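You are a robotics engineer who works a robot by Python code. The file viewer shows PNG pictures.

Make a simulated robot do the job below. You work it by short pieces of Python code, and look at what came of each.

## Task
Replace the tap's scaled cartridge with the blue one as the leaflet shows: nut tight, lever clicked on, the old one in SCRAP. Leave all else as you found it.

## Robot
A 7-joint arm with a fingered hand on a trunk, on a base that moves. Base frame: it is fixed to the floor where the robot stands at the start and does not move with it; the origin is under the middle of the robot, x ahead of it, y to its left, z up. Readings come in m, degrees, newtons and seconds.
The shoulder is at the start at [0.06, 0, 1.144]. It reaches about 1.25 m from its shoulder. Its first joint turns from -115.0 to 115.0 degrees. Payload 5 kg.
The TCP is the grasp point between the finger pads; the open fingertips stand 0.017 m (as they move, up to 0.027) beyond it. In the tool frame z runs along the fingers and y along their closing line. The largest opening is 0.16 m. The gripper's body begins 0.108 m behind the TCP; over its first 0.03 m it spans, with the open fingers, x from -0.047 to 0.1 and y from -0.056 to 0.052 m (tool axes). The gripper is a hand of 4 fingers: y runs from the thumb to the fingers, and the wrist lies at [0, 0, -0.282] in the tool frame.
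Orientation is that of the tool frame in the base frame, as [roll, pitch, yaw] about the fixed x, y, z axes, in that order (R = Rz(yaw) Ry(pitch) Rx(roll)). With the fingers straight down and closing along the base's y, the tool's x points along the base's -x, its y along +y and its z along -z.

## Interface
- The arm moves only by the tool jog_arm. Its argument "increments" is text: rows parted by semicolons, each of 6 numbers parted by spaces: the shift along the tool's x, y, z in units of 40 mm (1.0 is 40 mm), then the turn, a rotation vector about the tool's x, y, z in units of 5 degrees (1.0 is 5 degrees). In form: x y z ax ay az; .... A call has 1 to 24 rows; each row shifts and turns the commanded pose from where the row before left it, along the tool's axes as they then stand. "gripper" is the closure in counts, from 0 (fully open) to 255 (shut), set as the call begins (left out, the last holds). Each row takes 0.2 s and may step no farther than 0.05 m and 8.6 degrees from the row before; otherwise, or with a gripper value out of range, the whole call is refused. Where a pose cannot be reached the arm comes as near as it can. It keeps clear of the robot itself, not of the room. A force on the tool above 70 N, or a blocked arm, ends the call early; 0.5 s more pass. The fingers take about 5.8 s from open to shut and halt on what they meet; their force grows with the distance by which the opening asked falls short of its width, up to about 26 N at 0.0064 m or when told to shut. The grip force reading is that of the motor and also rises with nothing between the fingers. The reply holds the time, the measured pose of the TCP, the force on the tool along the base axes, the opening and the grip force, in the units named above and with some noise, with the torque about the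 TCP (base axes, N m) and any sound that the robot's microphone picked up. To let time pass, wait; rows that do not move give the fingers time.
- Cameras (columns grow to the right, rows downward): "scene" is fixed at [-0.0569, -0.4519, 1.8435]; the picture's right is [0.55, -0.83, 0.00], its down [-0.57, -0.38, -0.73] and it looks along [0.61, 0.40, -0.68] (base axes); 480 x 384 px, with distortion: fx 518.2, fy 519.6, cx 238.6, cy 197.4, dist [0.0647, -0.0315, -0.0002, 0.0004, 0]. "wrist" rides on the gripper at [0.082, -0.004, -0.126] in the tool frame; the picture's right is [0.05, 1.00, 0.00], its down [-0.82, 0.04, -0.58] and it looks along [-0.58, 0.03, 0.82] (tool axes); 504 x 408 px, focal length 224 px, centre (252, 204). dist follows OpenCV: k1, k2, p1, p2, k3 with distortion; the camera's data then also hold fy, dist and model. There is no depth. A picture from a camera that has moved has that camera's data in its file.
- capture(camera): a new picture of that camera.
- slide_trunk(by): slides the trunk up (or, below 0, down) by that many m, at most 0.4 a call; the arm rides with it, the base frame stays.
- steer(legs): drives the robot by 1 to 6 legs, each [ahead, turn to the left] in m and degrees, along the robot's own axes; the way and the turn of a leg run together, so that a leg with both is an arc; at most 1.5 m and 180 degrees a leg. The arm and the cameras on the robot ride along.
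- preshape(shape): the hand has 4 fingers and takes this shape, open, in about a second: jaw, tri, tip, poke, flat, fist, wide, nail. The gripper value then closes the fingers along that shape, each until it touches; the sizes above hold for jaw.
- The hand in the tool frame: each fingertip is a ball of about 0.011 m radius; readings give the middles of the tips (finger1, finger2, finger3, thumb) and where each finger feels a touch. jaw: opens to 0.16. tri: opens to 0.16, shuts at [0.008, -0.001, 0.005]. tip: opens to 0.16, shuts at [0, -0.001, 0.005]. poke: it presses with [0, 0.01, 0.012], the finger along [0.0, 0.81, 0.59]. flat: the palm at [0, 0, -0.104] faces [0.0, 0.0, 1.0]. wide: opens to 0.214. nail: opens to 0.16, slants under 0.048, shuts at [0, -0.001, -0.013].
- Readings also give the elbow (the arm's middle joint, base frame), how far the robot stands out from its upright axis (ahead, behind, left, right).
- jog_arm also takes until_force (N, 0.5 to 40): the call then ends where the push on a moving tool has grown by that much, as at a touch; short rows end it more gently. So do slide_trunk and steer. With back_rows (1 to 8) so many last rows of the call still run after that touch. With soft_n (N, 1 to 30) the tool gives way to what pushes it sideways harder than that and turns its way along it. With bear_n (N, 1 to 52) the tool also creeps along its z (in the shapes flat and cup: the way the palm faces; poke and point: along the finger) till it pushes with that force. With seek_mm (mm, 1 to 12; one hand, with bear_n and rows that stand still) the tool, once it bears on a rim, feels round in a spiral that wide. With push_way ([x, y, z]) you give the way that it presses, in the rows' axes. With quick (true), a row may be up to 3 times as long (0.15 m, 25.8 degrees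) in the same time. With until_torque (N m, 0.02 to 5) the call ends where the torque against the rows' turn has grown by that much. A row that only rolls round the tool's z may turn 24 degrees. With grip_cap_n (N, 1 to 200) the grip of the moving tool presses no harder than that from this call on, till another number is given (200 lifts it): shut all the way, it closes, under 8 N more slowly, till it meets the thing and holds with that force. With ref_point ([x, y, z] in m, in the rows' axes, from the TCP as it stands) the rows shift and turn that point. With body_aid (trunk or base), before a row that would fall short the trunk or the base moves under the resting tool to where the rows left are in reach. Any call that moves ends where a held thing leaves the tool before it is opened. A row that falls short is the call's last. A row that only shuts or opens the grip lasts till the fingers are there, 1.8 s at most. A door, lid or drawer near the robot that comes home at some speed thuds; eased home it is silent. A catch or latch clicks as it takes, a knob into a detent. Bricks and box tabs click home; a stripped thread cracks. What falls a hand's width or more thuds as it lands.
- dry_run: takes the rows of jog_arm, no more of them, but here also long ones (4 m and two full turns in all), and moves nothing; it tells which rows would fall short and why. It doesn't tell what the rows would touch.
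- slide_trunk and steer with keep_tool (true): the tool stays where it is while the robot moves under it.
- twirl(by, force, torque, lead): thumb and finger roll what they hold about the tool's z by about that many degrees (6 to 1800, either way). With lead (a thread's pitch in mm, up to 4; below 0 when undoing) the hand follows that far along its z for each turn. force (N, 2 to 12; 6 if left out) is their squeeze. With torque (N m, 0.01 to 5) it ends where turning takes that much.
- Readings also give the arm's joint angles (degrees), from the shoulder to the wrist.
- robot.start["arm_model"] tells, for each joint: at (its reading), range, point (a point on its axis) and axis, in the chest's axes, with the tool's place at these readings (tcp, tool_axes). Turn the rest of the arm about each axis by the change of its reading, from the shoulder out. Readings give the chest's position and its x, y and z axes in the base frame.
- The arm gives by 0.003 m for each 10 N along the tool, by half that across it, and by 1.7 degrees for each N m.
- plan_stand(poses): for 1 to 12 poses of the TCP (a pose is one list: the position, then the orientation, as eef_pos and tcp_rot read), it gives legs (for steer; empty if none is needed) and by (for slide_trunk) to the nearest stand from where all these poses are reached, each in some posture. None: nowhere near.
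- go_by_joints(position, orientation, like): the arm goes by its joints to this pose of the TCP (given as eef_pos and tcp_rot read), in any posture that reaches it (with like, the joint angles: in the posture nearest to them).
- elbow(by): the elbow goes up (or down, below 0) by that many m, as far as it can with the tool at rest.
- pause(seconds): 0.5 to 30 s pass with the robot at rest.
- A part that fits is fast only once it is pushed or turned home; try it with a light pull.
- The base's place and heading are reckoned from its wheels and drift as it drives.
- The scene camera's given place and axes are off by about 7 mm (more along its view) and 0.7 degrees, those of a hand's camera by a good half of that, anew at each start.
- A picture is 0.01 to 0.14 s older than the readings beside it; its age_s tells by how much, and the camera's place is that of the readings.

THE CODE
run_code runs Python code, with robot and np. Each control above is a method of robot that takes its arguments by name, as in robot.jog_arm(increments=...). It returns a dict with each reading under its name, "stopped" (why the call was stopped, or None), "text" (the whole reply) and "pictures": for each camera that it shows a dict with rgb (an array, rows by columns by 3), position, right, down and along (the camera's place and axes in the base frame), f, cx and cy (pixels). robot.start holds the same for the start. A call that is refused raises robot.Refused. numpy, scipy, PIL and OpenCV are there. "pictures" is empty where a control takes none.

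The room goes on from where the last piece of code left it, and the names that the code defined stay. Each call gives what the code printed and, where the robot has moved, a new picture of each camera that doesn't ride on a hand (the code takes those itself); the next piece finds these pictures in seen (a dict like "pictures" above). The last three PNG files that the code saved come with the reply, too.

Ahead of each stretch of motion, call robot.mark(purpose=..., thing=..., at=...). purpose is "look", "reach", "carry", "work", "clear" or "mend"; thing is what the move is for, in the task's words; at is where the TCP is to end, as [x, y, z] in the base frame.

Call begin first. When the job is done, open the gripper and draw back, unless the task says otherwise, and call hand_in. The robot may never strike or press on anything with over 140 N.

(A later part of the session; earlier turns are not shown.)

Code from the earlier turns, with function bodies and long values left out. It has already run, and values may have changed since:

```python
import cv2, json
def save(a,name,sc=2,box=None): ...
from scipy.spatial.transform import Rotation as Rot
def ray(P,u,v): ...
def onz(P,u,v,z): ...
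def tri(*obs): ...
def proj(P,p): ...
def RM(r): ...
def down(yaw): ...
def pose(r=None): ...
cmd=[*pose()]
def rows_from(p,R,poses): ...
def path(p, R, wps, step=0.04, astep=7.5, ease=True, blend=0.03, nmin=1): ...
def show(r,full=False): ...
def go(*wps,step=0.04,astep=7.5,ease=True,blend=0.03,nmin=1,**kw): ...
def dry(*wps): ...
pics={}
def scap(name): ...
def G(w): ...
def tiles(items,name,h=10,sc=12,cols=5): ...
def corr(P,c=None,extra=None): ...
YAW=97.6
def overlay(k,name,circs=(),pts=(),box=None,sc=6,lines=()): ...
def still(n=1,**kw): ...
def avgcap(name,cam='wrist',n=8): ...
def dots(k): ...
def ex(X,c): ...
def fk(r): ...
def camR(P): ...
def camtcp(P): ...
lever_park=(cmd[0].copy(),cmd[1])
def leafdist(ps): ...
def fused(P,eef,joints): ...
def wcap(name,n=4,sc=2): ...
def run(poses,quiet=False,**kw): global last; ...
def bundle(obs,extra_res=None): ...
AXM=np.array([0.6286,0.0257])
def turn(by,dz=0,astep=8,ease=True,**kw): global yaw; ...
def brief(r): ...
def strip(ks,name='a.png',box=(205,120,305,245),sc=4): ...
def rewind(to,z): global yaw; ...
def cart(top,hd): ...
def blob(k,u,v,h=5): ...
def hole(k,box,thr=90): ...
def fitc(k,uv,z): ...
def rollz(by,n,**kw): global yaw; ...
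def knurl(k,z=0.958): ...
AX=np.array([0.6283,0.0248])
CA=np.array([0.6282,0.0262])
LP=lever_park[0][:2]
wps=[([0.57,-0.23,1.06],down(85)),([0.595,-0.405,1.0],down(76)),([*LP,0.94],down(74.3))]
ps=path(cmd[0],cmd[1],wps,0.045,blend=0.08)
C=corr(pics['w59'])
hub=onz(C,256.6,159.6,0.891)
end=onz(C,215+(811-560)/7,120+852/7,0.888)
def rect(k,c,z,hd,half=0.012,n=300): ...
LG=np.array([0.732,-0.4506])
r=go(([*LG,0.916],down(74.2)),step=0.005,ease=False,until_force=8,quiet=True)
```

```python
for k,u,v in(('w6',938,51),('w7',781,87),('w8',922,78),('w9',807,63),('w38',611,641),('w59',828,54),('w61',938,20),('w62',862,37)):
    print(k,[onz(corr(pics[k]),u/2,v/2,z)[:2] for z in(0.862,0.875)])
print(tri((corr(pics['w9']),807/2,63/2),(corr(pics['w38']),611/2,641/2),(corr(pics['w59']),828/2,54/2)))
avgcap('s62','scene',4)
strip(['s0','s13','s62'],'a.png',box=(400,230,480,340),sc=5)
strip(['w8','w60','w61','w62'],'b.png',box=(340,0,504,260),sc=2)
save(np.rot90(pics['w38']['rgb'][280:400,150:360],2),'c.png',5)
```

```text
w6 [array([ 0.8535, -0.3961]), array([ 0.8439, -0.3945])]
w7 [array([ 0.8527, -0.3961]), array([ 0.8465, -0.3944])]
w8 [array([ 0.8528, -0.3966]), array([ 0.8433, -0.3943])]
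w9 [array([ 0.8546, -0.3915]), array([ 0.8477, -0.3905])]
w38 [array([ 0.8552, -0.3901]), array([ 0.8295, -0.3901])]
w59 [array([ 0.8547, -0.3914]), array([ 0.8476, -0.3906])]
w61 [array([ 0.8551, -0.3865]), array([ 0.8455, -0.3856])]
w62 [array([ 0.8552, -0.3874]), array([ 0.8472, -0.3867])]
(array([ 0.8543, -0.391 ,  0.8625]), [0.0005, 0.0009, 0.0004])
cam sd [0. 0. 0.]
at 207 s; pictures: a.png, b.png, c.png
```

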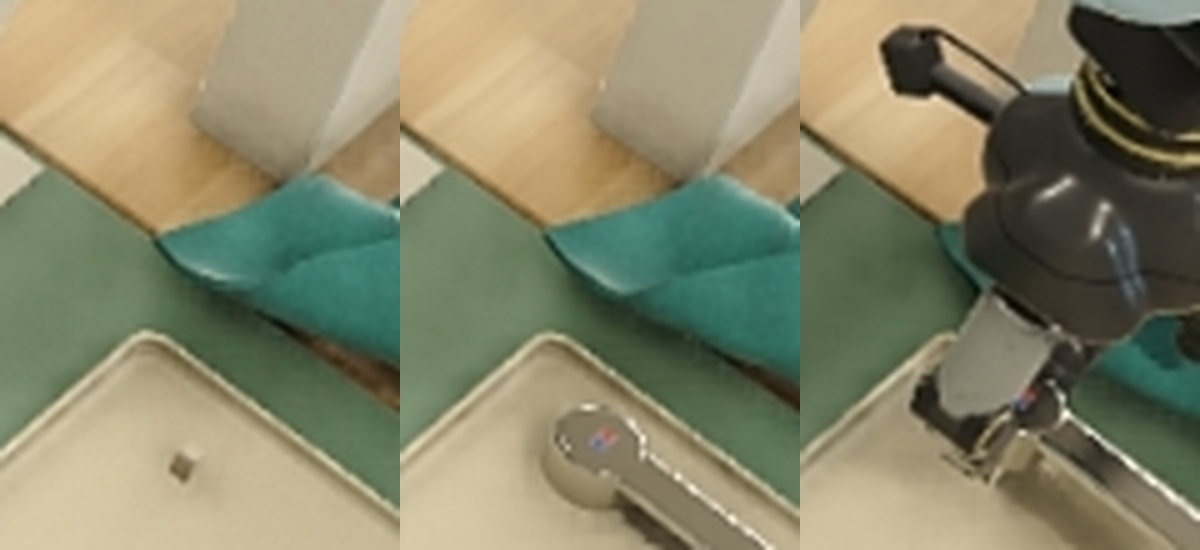

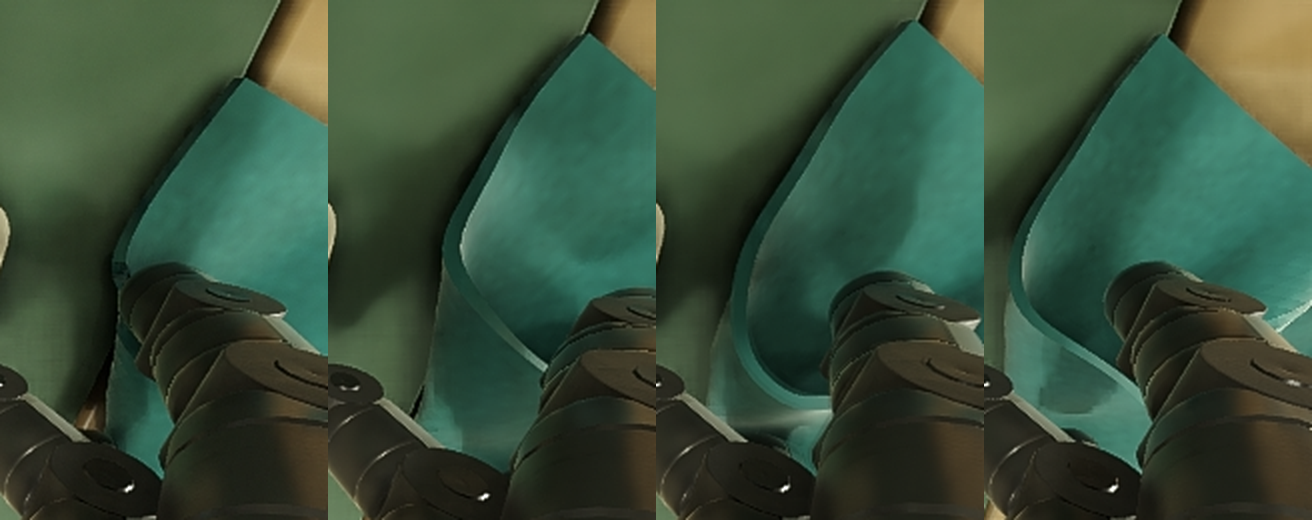

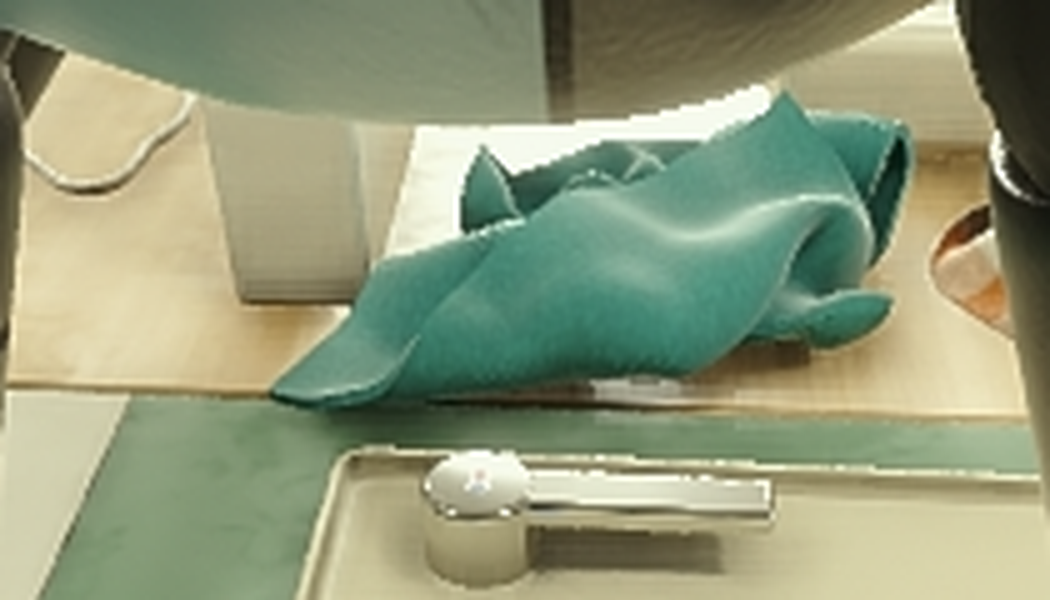

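```python
RL=down(97.0)*Rot.from_euler('y',-2.1,degrees=True)
hubT=np.array([-0.0016,0.0006,0.0195])
STEM=np.array([0.6283,0.0256,0.9968])
off=np.array([0.0008,0.0008,0])   # measured minus commanded
wps=[([*LG,0.985],down(74.2)),([0.59,-0.41,1.03],down(76)),([0.57,-0.23,1.07],down(85)),(STEM+[0,0,0.05]-RL.apply(hubT)-off,RL)]
ps=path(cmd[0],cmd[1],wps,0.042,blend=0.04); print(leafdist(ps)); assert leafdist(ps)>0.025
r=run(ps)
P=wcap('w63')
strip(['w5','w63'],box=(215,110,295,300),sc=6)
avgcap('s63','scene',4); strip(['s0','s63'],'b.png',box=(400,230,480,340),sc=6)
```

```text
0.04246428584907203
{'stopped': None, 'time_s': 210.9, 'eef_pos': [0.6279, 0.0274, 1.0639], 'tcp_rot': [179.9, 2.1, 96.8], 'force': [0.1, -0.4, -1.8], 'ft_torque': [0.02, -0.01, 0.03], 'width': 0.032, 'gripper_force': 26.1, 'fingertips': [[0.0295, 0.0953, 0.0048], [-0.0008, 0.0259, 0.0054], [-0.0292, 0.0945, 0.0045], [-0.0003, -0.0279, 0.0039]], 'touch': [None, [-0.0007, 0.0191, 0.006], None, [-0.0018, -0.0189, 0.0045]], 'joint angles': [0.8, 17.1, 5.5, 113.1, -4.7, 49.8, 0.7], "joints allow a turn about the tool's z of": [230.0, -230.0]}
w63 tcp [0.6279 0.0285 1.0643] cmd [0.6266 0.027  1.0662]
cam sd [0. 0. 0.]
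at 211 s; pictures: scene, w63.png, a.png, b.png
```

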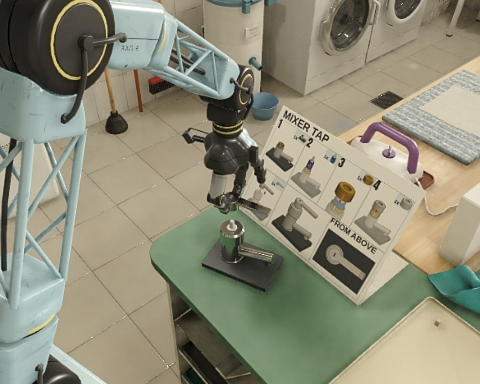

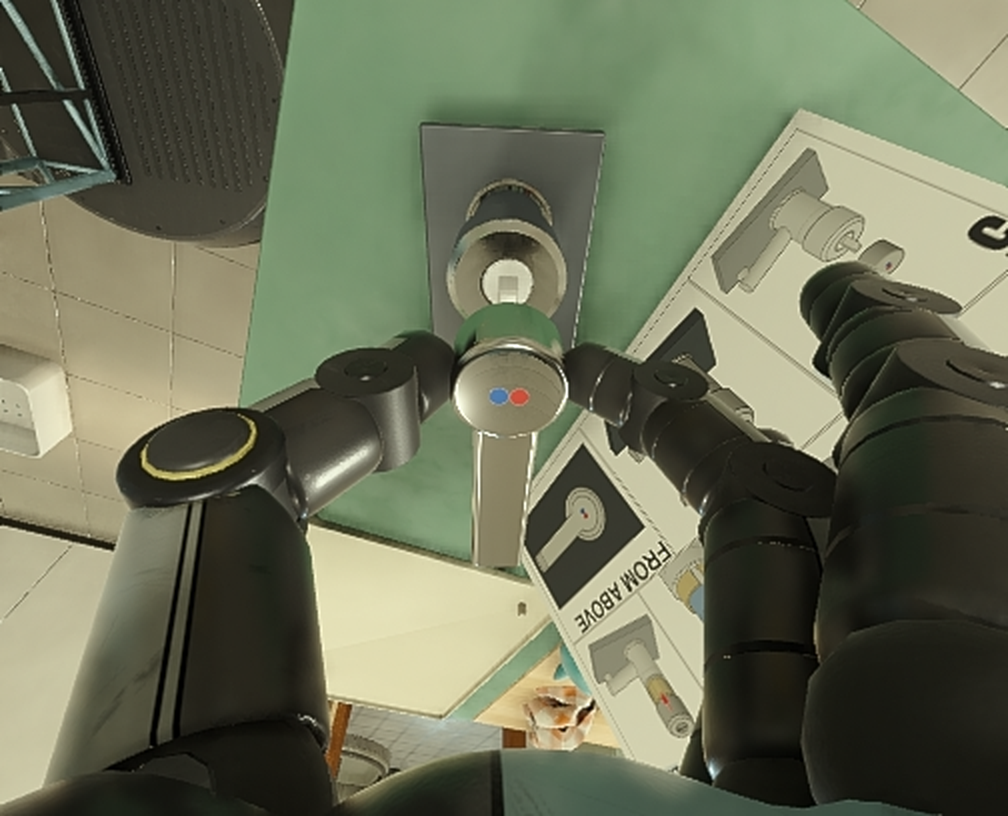

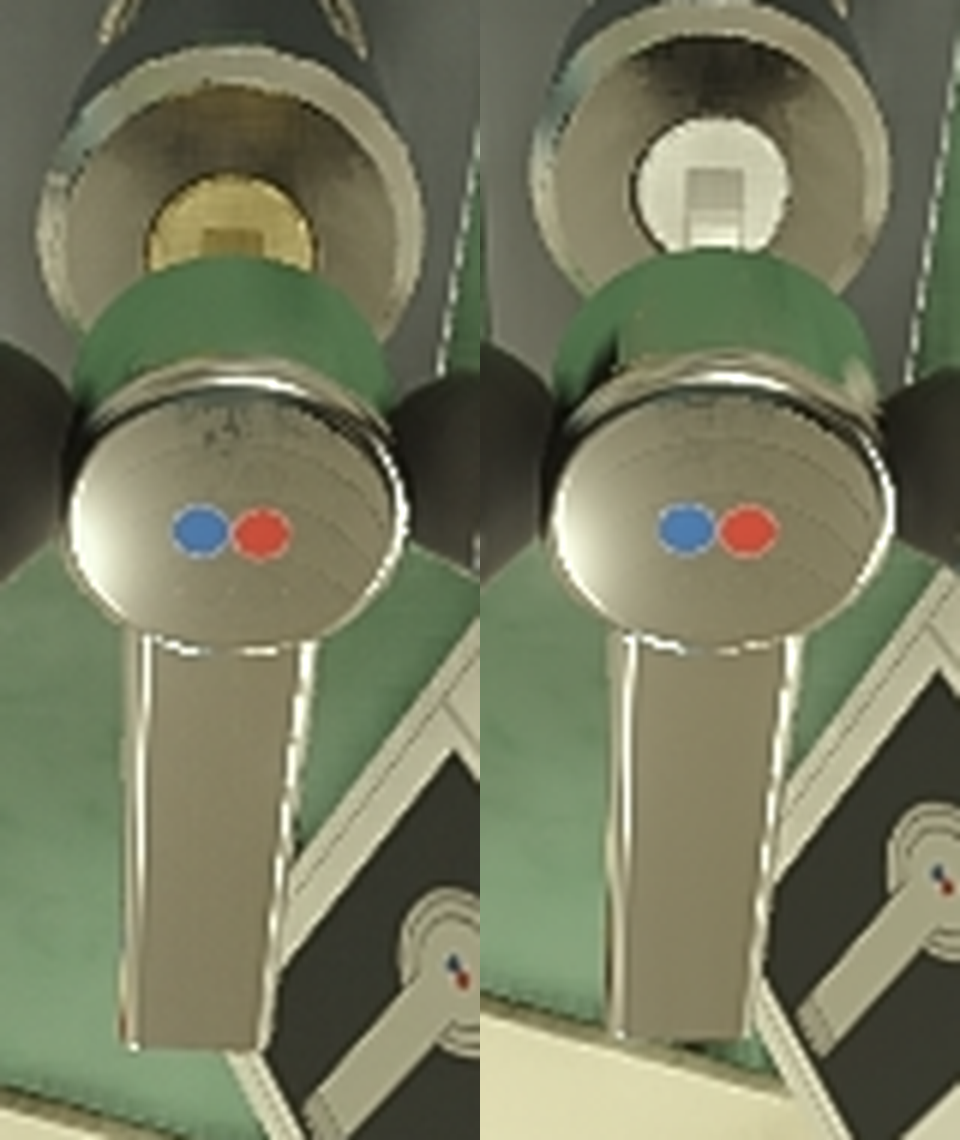

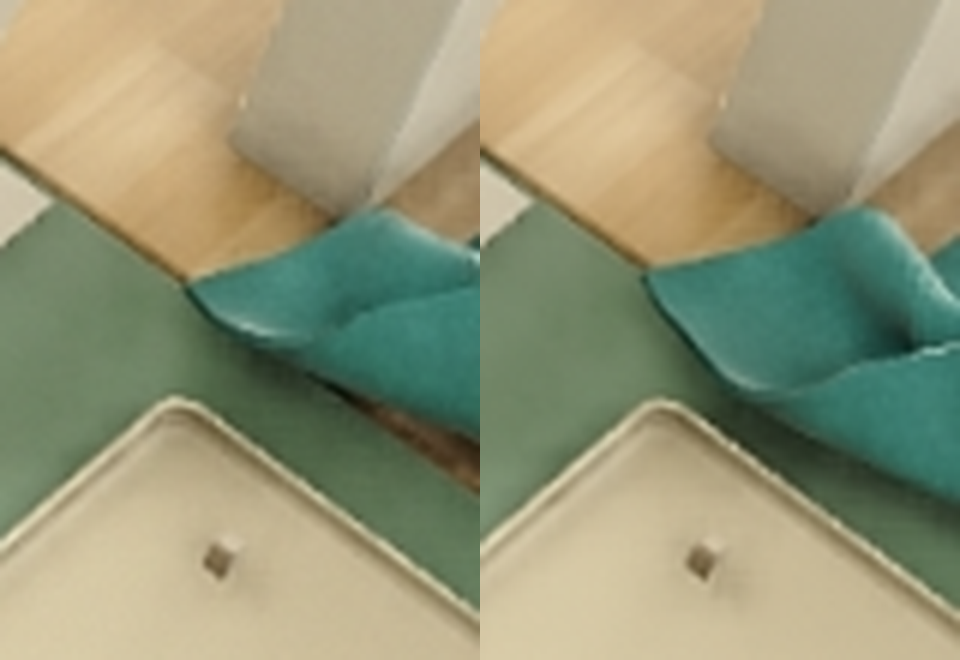

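```python
C=corr(pics['w63']); tz=pics['w63']['tcp'][2]
top=onz(C,254.5,198.2,tz+0.006); col=onz(C,253.9,141.6,0.976); print(top,col)
C4=corr(pics['w4']); d4=dots('w4'); t4=onz(C4,*(np.add(d4['red'],d4['blue'])/2),pics['w4']['tcp'][2]+0.006); print(t4,pics['w4']['tcp'])
def endpt(C,u,v,top,L=0.095):
    o,d=ray(C,u,v); b=(o-top)@d; t=-b+np.sqrt(b*b-((o-top)@(o-top)-L*L)); e=o+t*d-top; return np.degrees(np.arcsin(e[2]/L)),np.degrees(np.arctan2(-e[1],-e[0]))
print(endpt(C4,246.8,287.6,t4),endpt(C,215+(680-480)/6,110+1040/6,top))
overlay('w63','a.png',[(col,0.012),(top-[0,0,0.027],0.018),(top-[0,0,0.002],0.018)],box=(215,115,295,225),sc=9)
overlay('w4','b.png',[(t4-[0,0,0.027],0.018),(t4-[0,0,0.002],0.018)],box=(215,115,295,225),sc=9)
```

```text
[0.6282 0.0265 1.0703] [0.6281 0.0254 0.976 ]
[0.6283 0.0258 1.0069] [0.6287 0.0282 1.0009]
(np.float64(-1.6497616224777982), np.float64(97.54783052556044)) (np.float64(-1.8985245724573157), np.float64(96.80617468721547))
at 211 s; pictures: a.png, b.png
```

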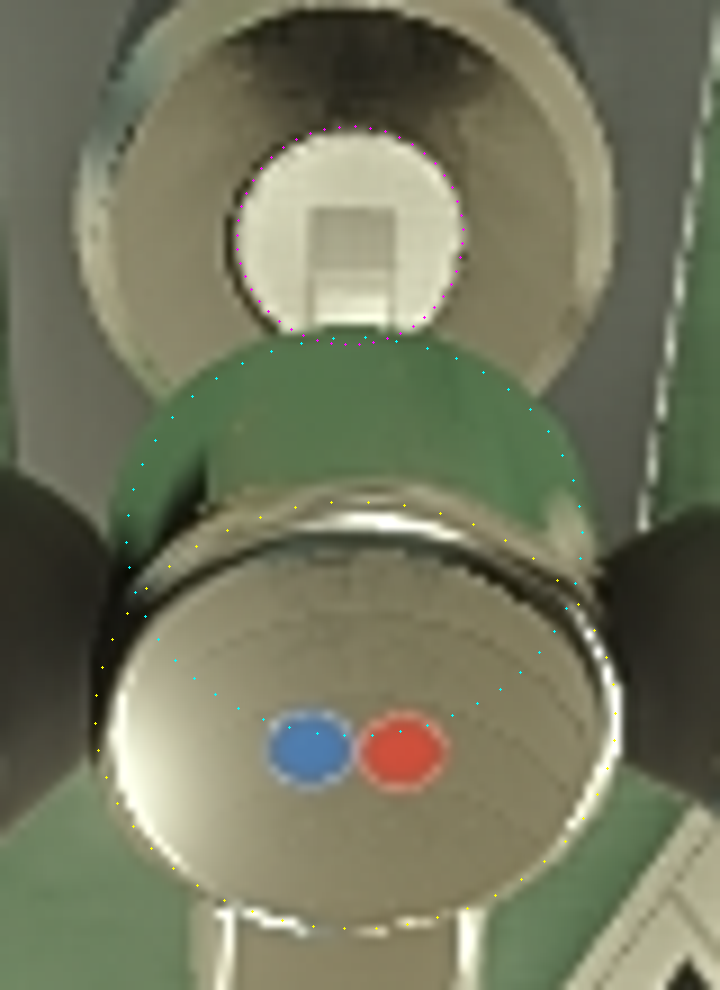

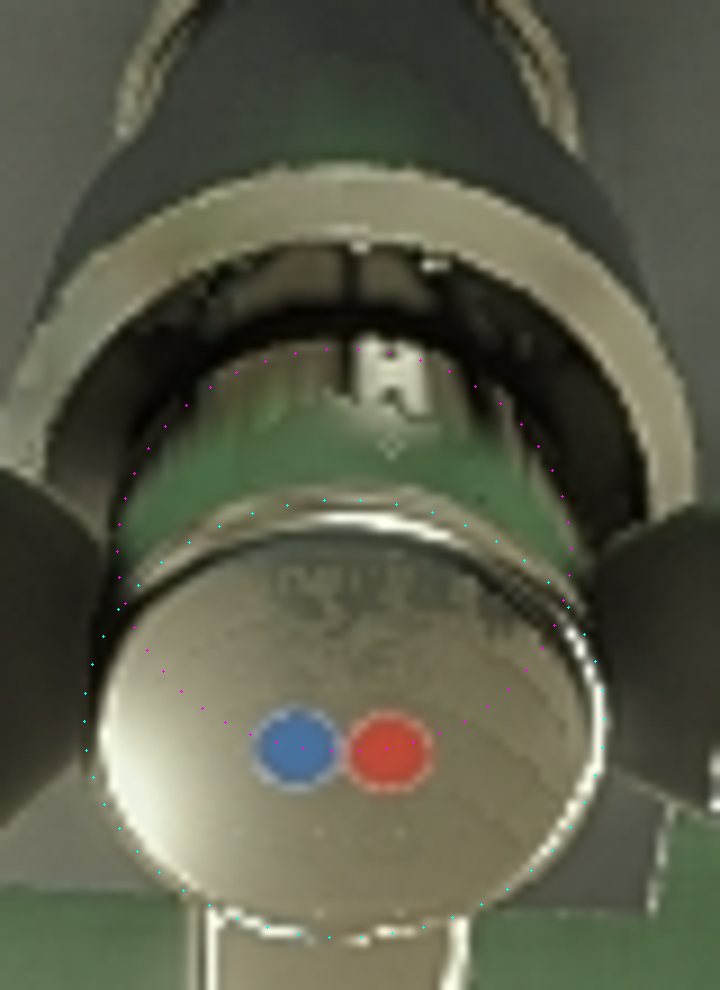

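```python
cmd[0][2]=1.065
LA=cmd[0][:2]+[0.0002,-0.0010]
r=go(([*LA,1.025],RL),step=0.012,quiet=True); yaw=97.; brief(r)
r=go(([*LA,0.996],RL),step=0.0025,ease=False,until_force=5,quiet=True); brief(r)
P=wcap('w64')
strip(['w4','w64'],box=(200,100,310,300),sc=5)
```

```text
yaw 97.0 cmd [0.6268 0.026  1.025 ] {'time_s': 212.3, 'eef_pos': [0.629, 0.0257, 1.0246], 'tcp_rot': [179.8, 2.3, 96.6], 'force': [0.4, -0.2, -1.6], 'ft_torque': [0.0, -0.01, -0.01], 'width': 0.032, 'gripper_force': 25.2, 'touch': [None, [-0.0005, 0.0183, 0.0059], None, [-0.002, -0.0201, 0.0045]], 'joint angles': [0.4, 19.9, 5.0, 115.0, -5.6, 45.1, 1.5]} tips [-0.0008, 0.0259, 0.0054] [-0.0003, -0.0279, 0.0039]
yaw 97.0 cmd [0.6268 0.026  0.9993] {'time_s': 215.3, 'eef_pos': [0.6272, 0.0275, 0.9993], 'tcp_rot': [179.7, 2.3, 96.6], 'force': [-0.2, -1.0, -2.4], 'ft_torque': [0.02, -0.04, -0.01], 'width': 0.0322, 'gripper_force': 26.1, 'touch': [None, [-0.0007, 0.0197, 0.0057], None, [-0.0022, -0.0189, 0.004]], 'heard': 'snap', 'stopped': "stopped in row 12: the force on the tool changed by as much as was asked; the commanded pose now lies on the row's line, as far along as the tool got", 'joint angles': [0.2, 21.7, 4.8, 116.0, -6.0, 42.1, 2.0]} tips [-0.0008, 0.0259, 0.0054] [-0.0003, -0.0279, 0.0039]
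w64 tcp [0.6281 0.0273 0.9992] cmd [0.6268 0.026  0.9993]
at 215 s; pictures: scene, w64.png, a.png
```

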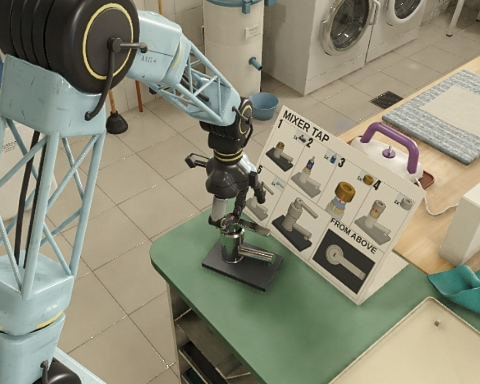

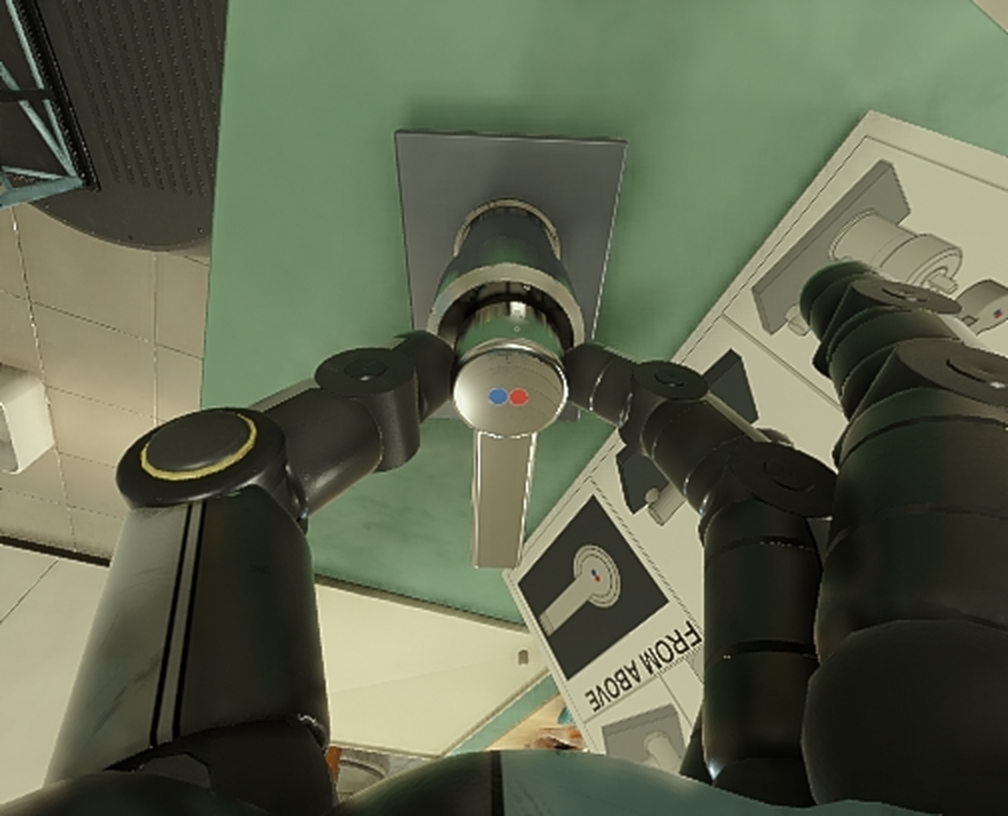

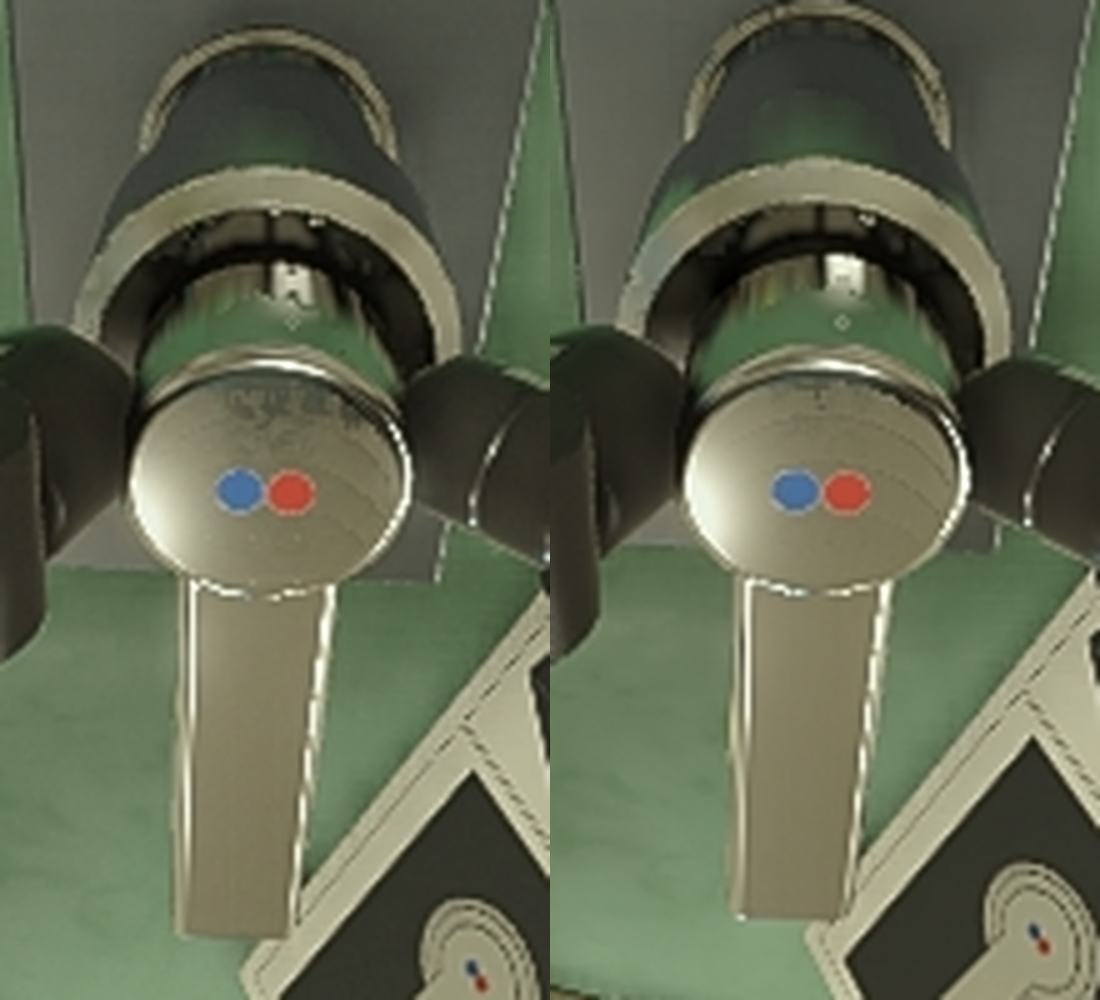

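```python
robot.mark(purpose='work',thing='lever',at=[*LA,1.0])
r=go(([*LA,1.0033],RL),step=0.0005,ease=False,until_force=2.0,quiet=True); brief(r)
P=wcap('w65')
strip(['w64','w65'],box=(200,100,310,300),sc=5)
```

```text
yaw 97.0 cmd [0.6268 0.026  0.9993] {'time_s': 216.7, 'eef_pos': [0.6272, 0.0275, 0.9993], 'tcp_rot': [179.7, 2.3, 96.6], 'force': [-0.3, -0.4, -0.4], 'ft_torque': [0.02, -0.04, -0.05], 'width': 0.0322, 'gripper_force': 25.6, 'touch': [None, [-0.001, 0.0193, 0.0067], None, [-0.0017, -0.0192, 0.0047]], 'stopped': "stopped in row 4: the force on the tool changed by as much as was asked; the commanded pose now lies on the row's line, as far along as the tool got", 'joint angles': [0.2, 21.7, 4.7, 116.0, -6.0, 42.1, 2.0]} tips [-0.0008, 0.0259, 0.0054] [-0.0003, -0.0279, 0.0039]
w65 tcp [0.6281 0.027  0.9997] cmd [0.6268 0.026  0.9993]
at 217 s; pictures: scene, w65.png, a.png
```

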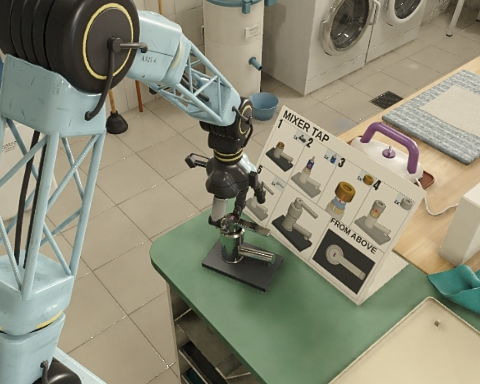

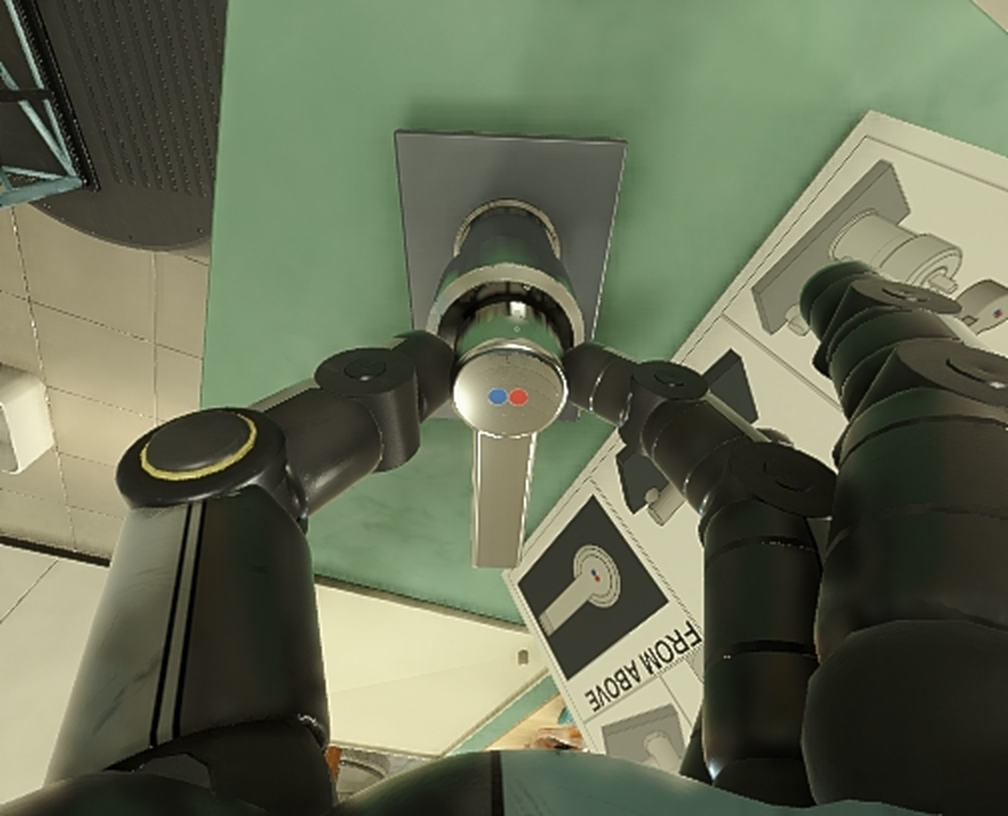

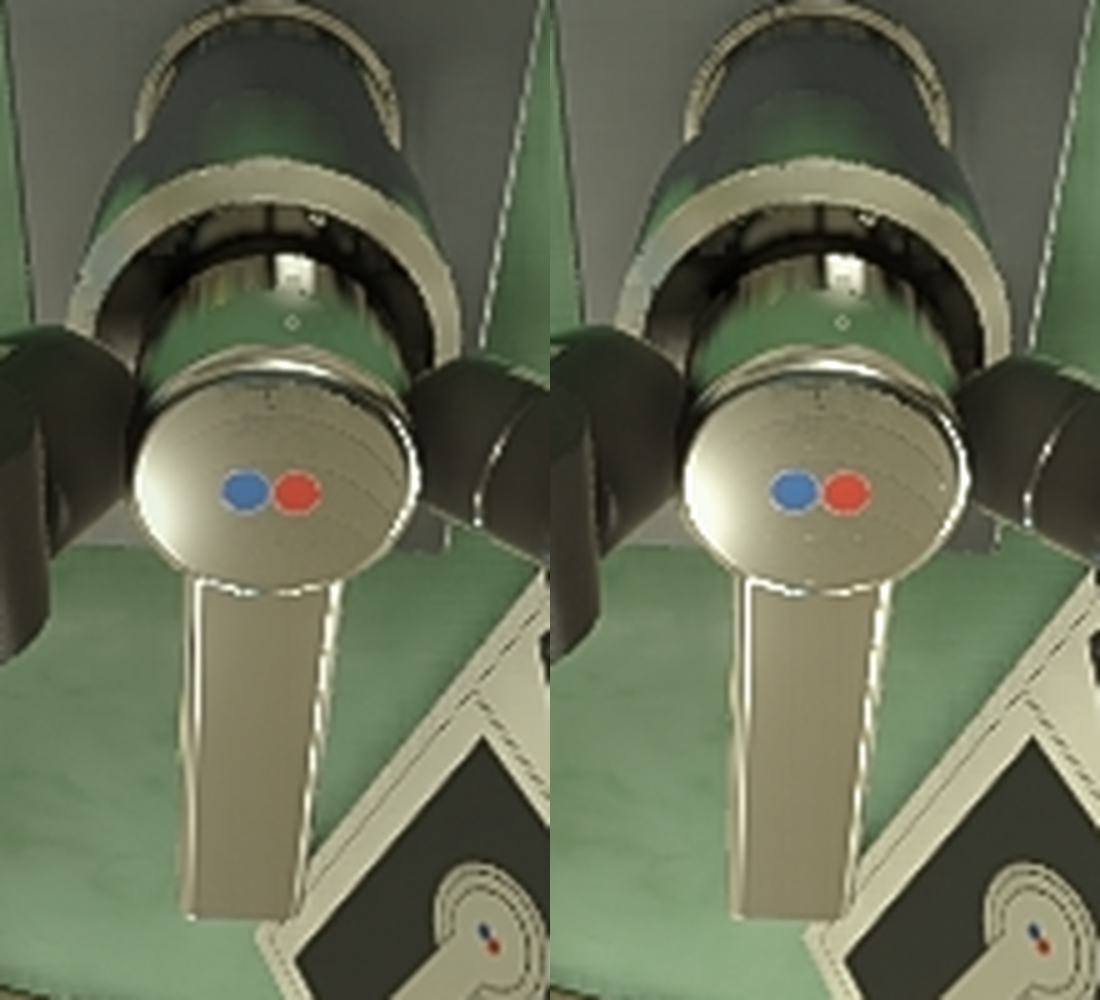

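```python
robot.mark(purpose='clear',thing='lever',at=[0.59,0.10,1.16])
r=still(1,gripper=G(0.052),quiet=True); brief(r)
r=go(([*LA,1.07],down(96)),([0.59,0.10,1.16],down(90)),step=0.03,blend=0.03,gripper=G(0.10))
P=wcap('w66')
avgcap('s66','scene',4); strip(['s0','s66'],'a.png',box=(195,200,295,300),sc=6)
save(np.clip(np.abs(pics['s66']['rgb'].astype(float)-pics['s0']['rgb'])*3,0,255),'b.png',2)
```

```text
yaw 97.0 cmd [0.6268 0.026  0.9993] {'time_s': 218.2, 'eef_pos': [0.6273, 0.0276, 0.9994], 'tcp_rot': [179.8, 2.3, 96.6], 'force': [0.0, 0.5, -0.6], 'mean force': [-0.27, -0.32, 0.24], 'ft_torque': [-0.01, -0.02, 0.0], 'width': 0.0527, 'gripper_force': 0.1, 'joint angles': [0.1, 21.8, 4.7, 115.9, -6.0, 42.2, 2.0]} tips [0.0002, 0.0374, 0.0057] [0.0008, -0.0393, 0.0033]
{'stopped': None, 'time_s': 220.3, 'eef_pos': [0.5925, 0.1022, 1.1611], 'tcp_rot': [179.8, 0.1, 90.0], 'force': [-0.3, 0.3, -0.1], 'ft_torque': [-0.04, 0.01, 0.03], 'width': 0.0973, 'gripper_force': 0.0, 'fingertips': [[0.0306, 0.1235, -0.0148], [0.0004, 0.0608, 0.0071], [-0.0299, 0.1251, -0.0149], [-0.0003, -0.0624, 0.0047]], 'joint angles': [-3.9, 8.8, 7.7, 110.8, -1.6, 60.3, 12.3], "joints allow a turn about the tool's z of": [160.0, -190.0]}
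w66 tcp [0.5922 0.1019 1.161 ] cmd [0.59 0.1  1.16]
cam sd [0. 0. 0.]
at 220 s; pictures: scene, w66.png, a.png, b.png
```

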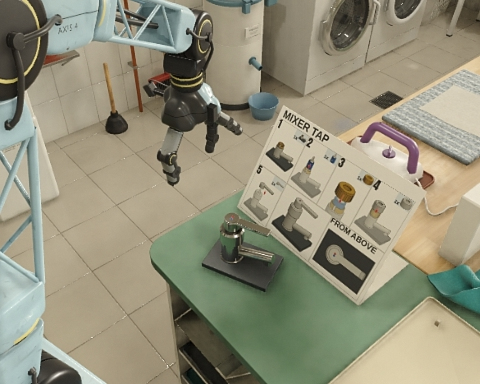

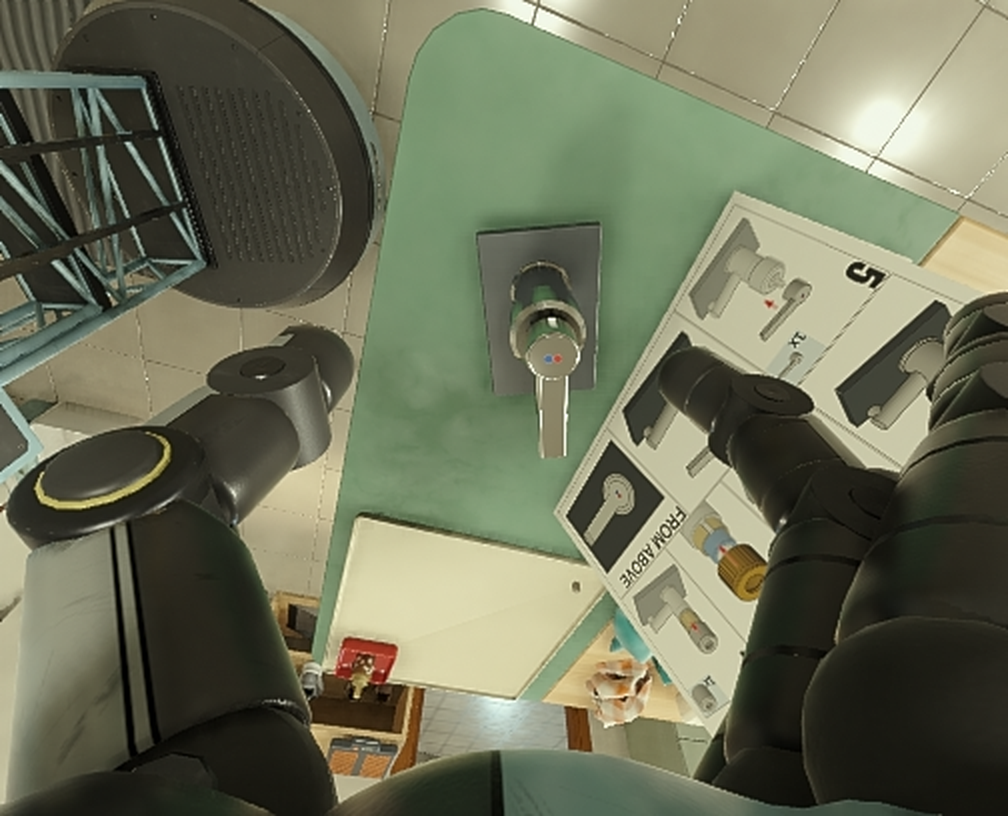

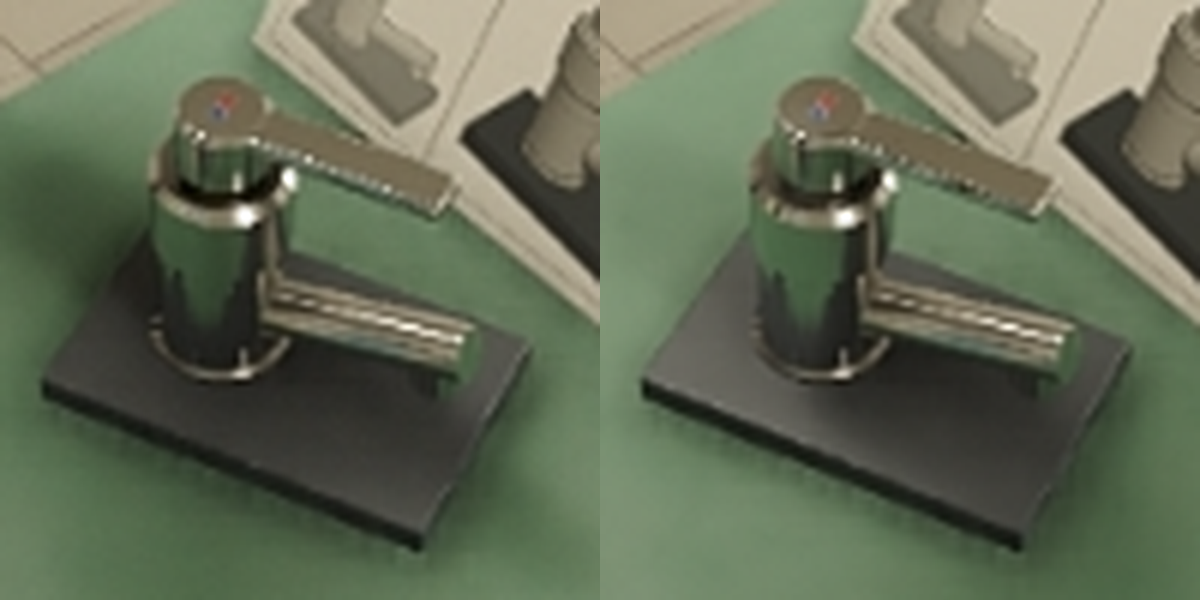

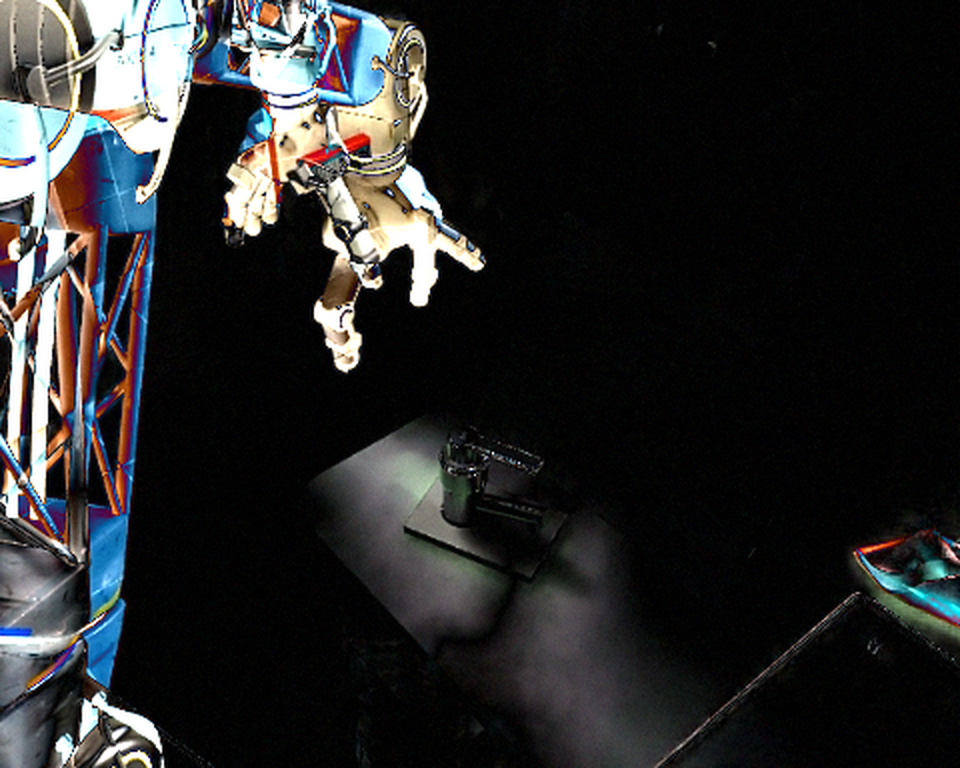

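Request:
hand_in()

```text
Handed in.
```

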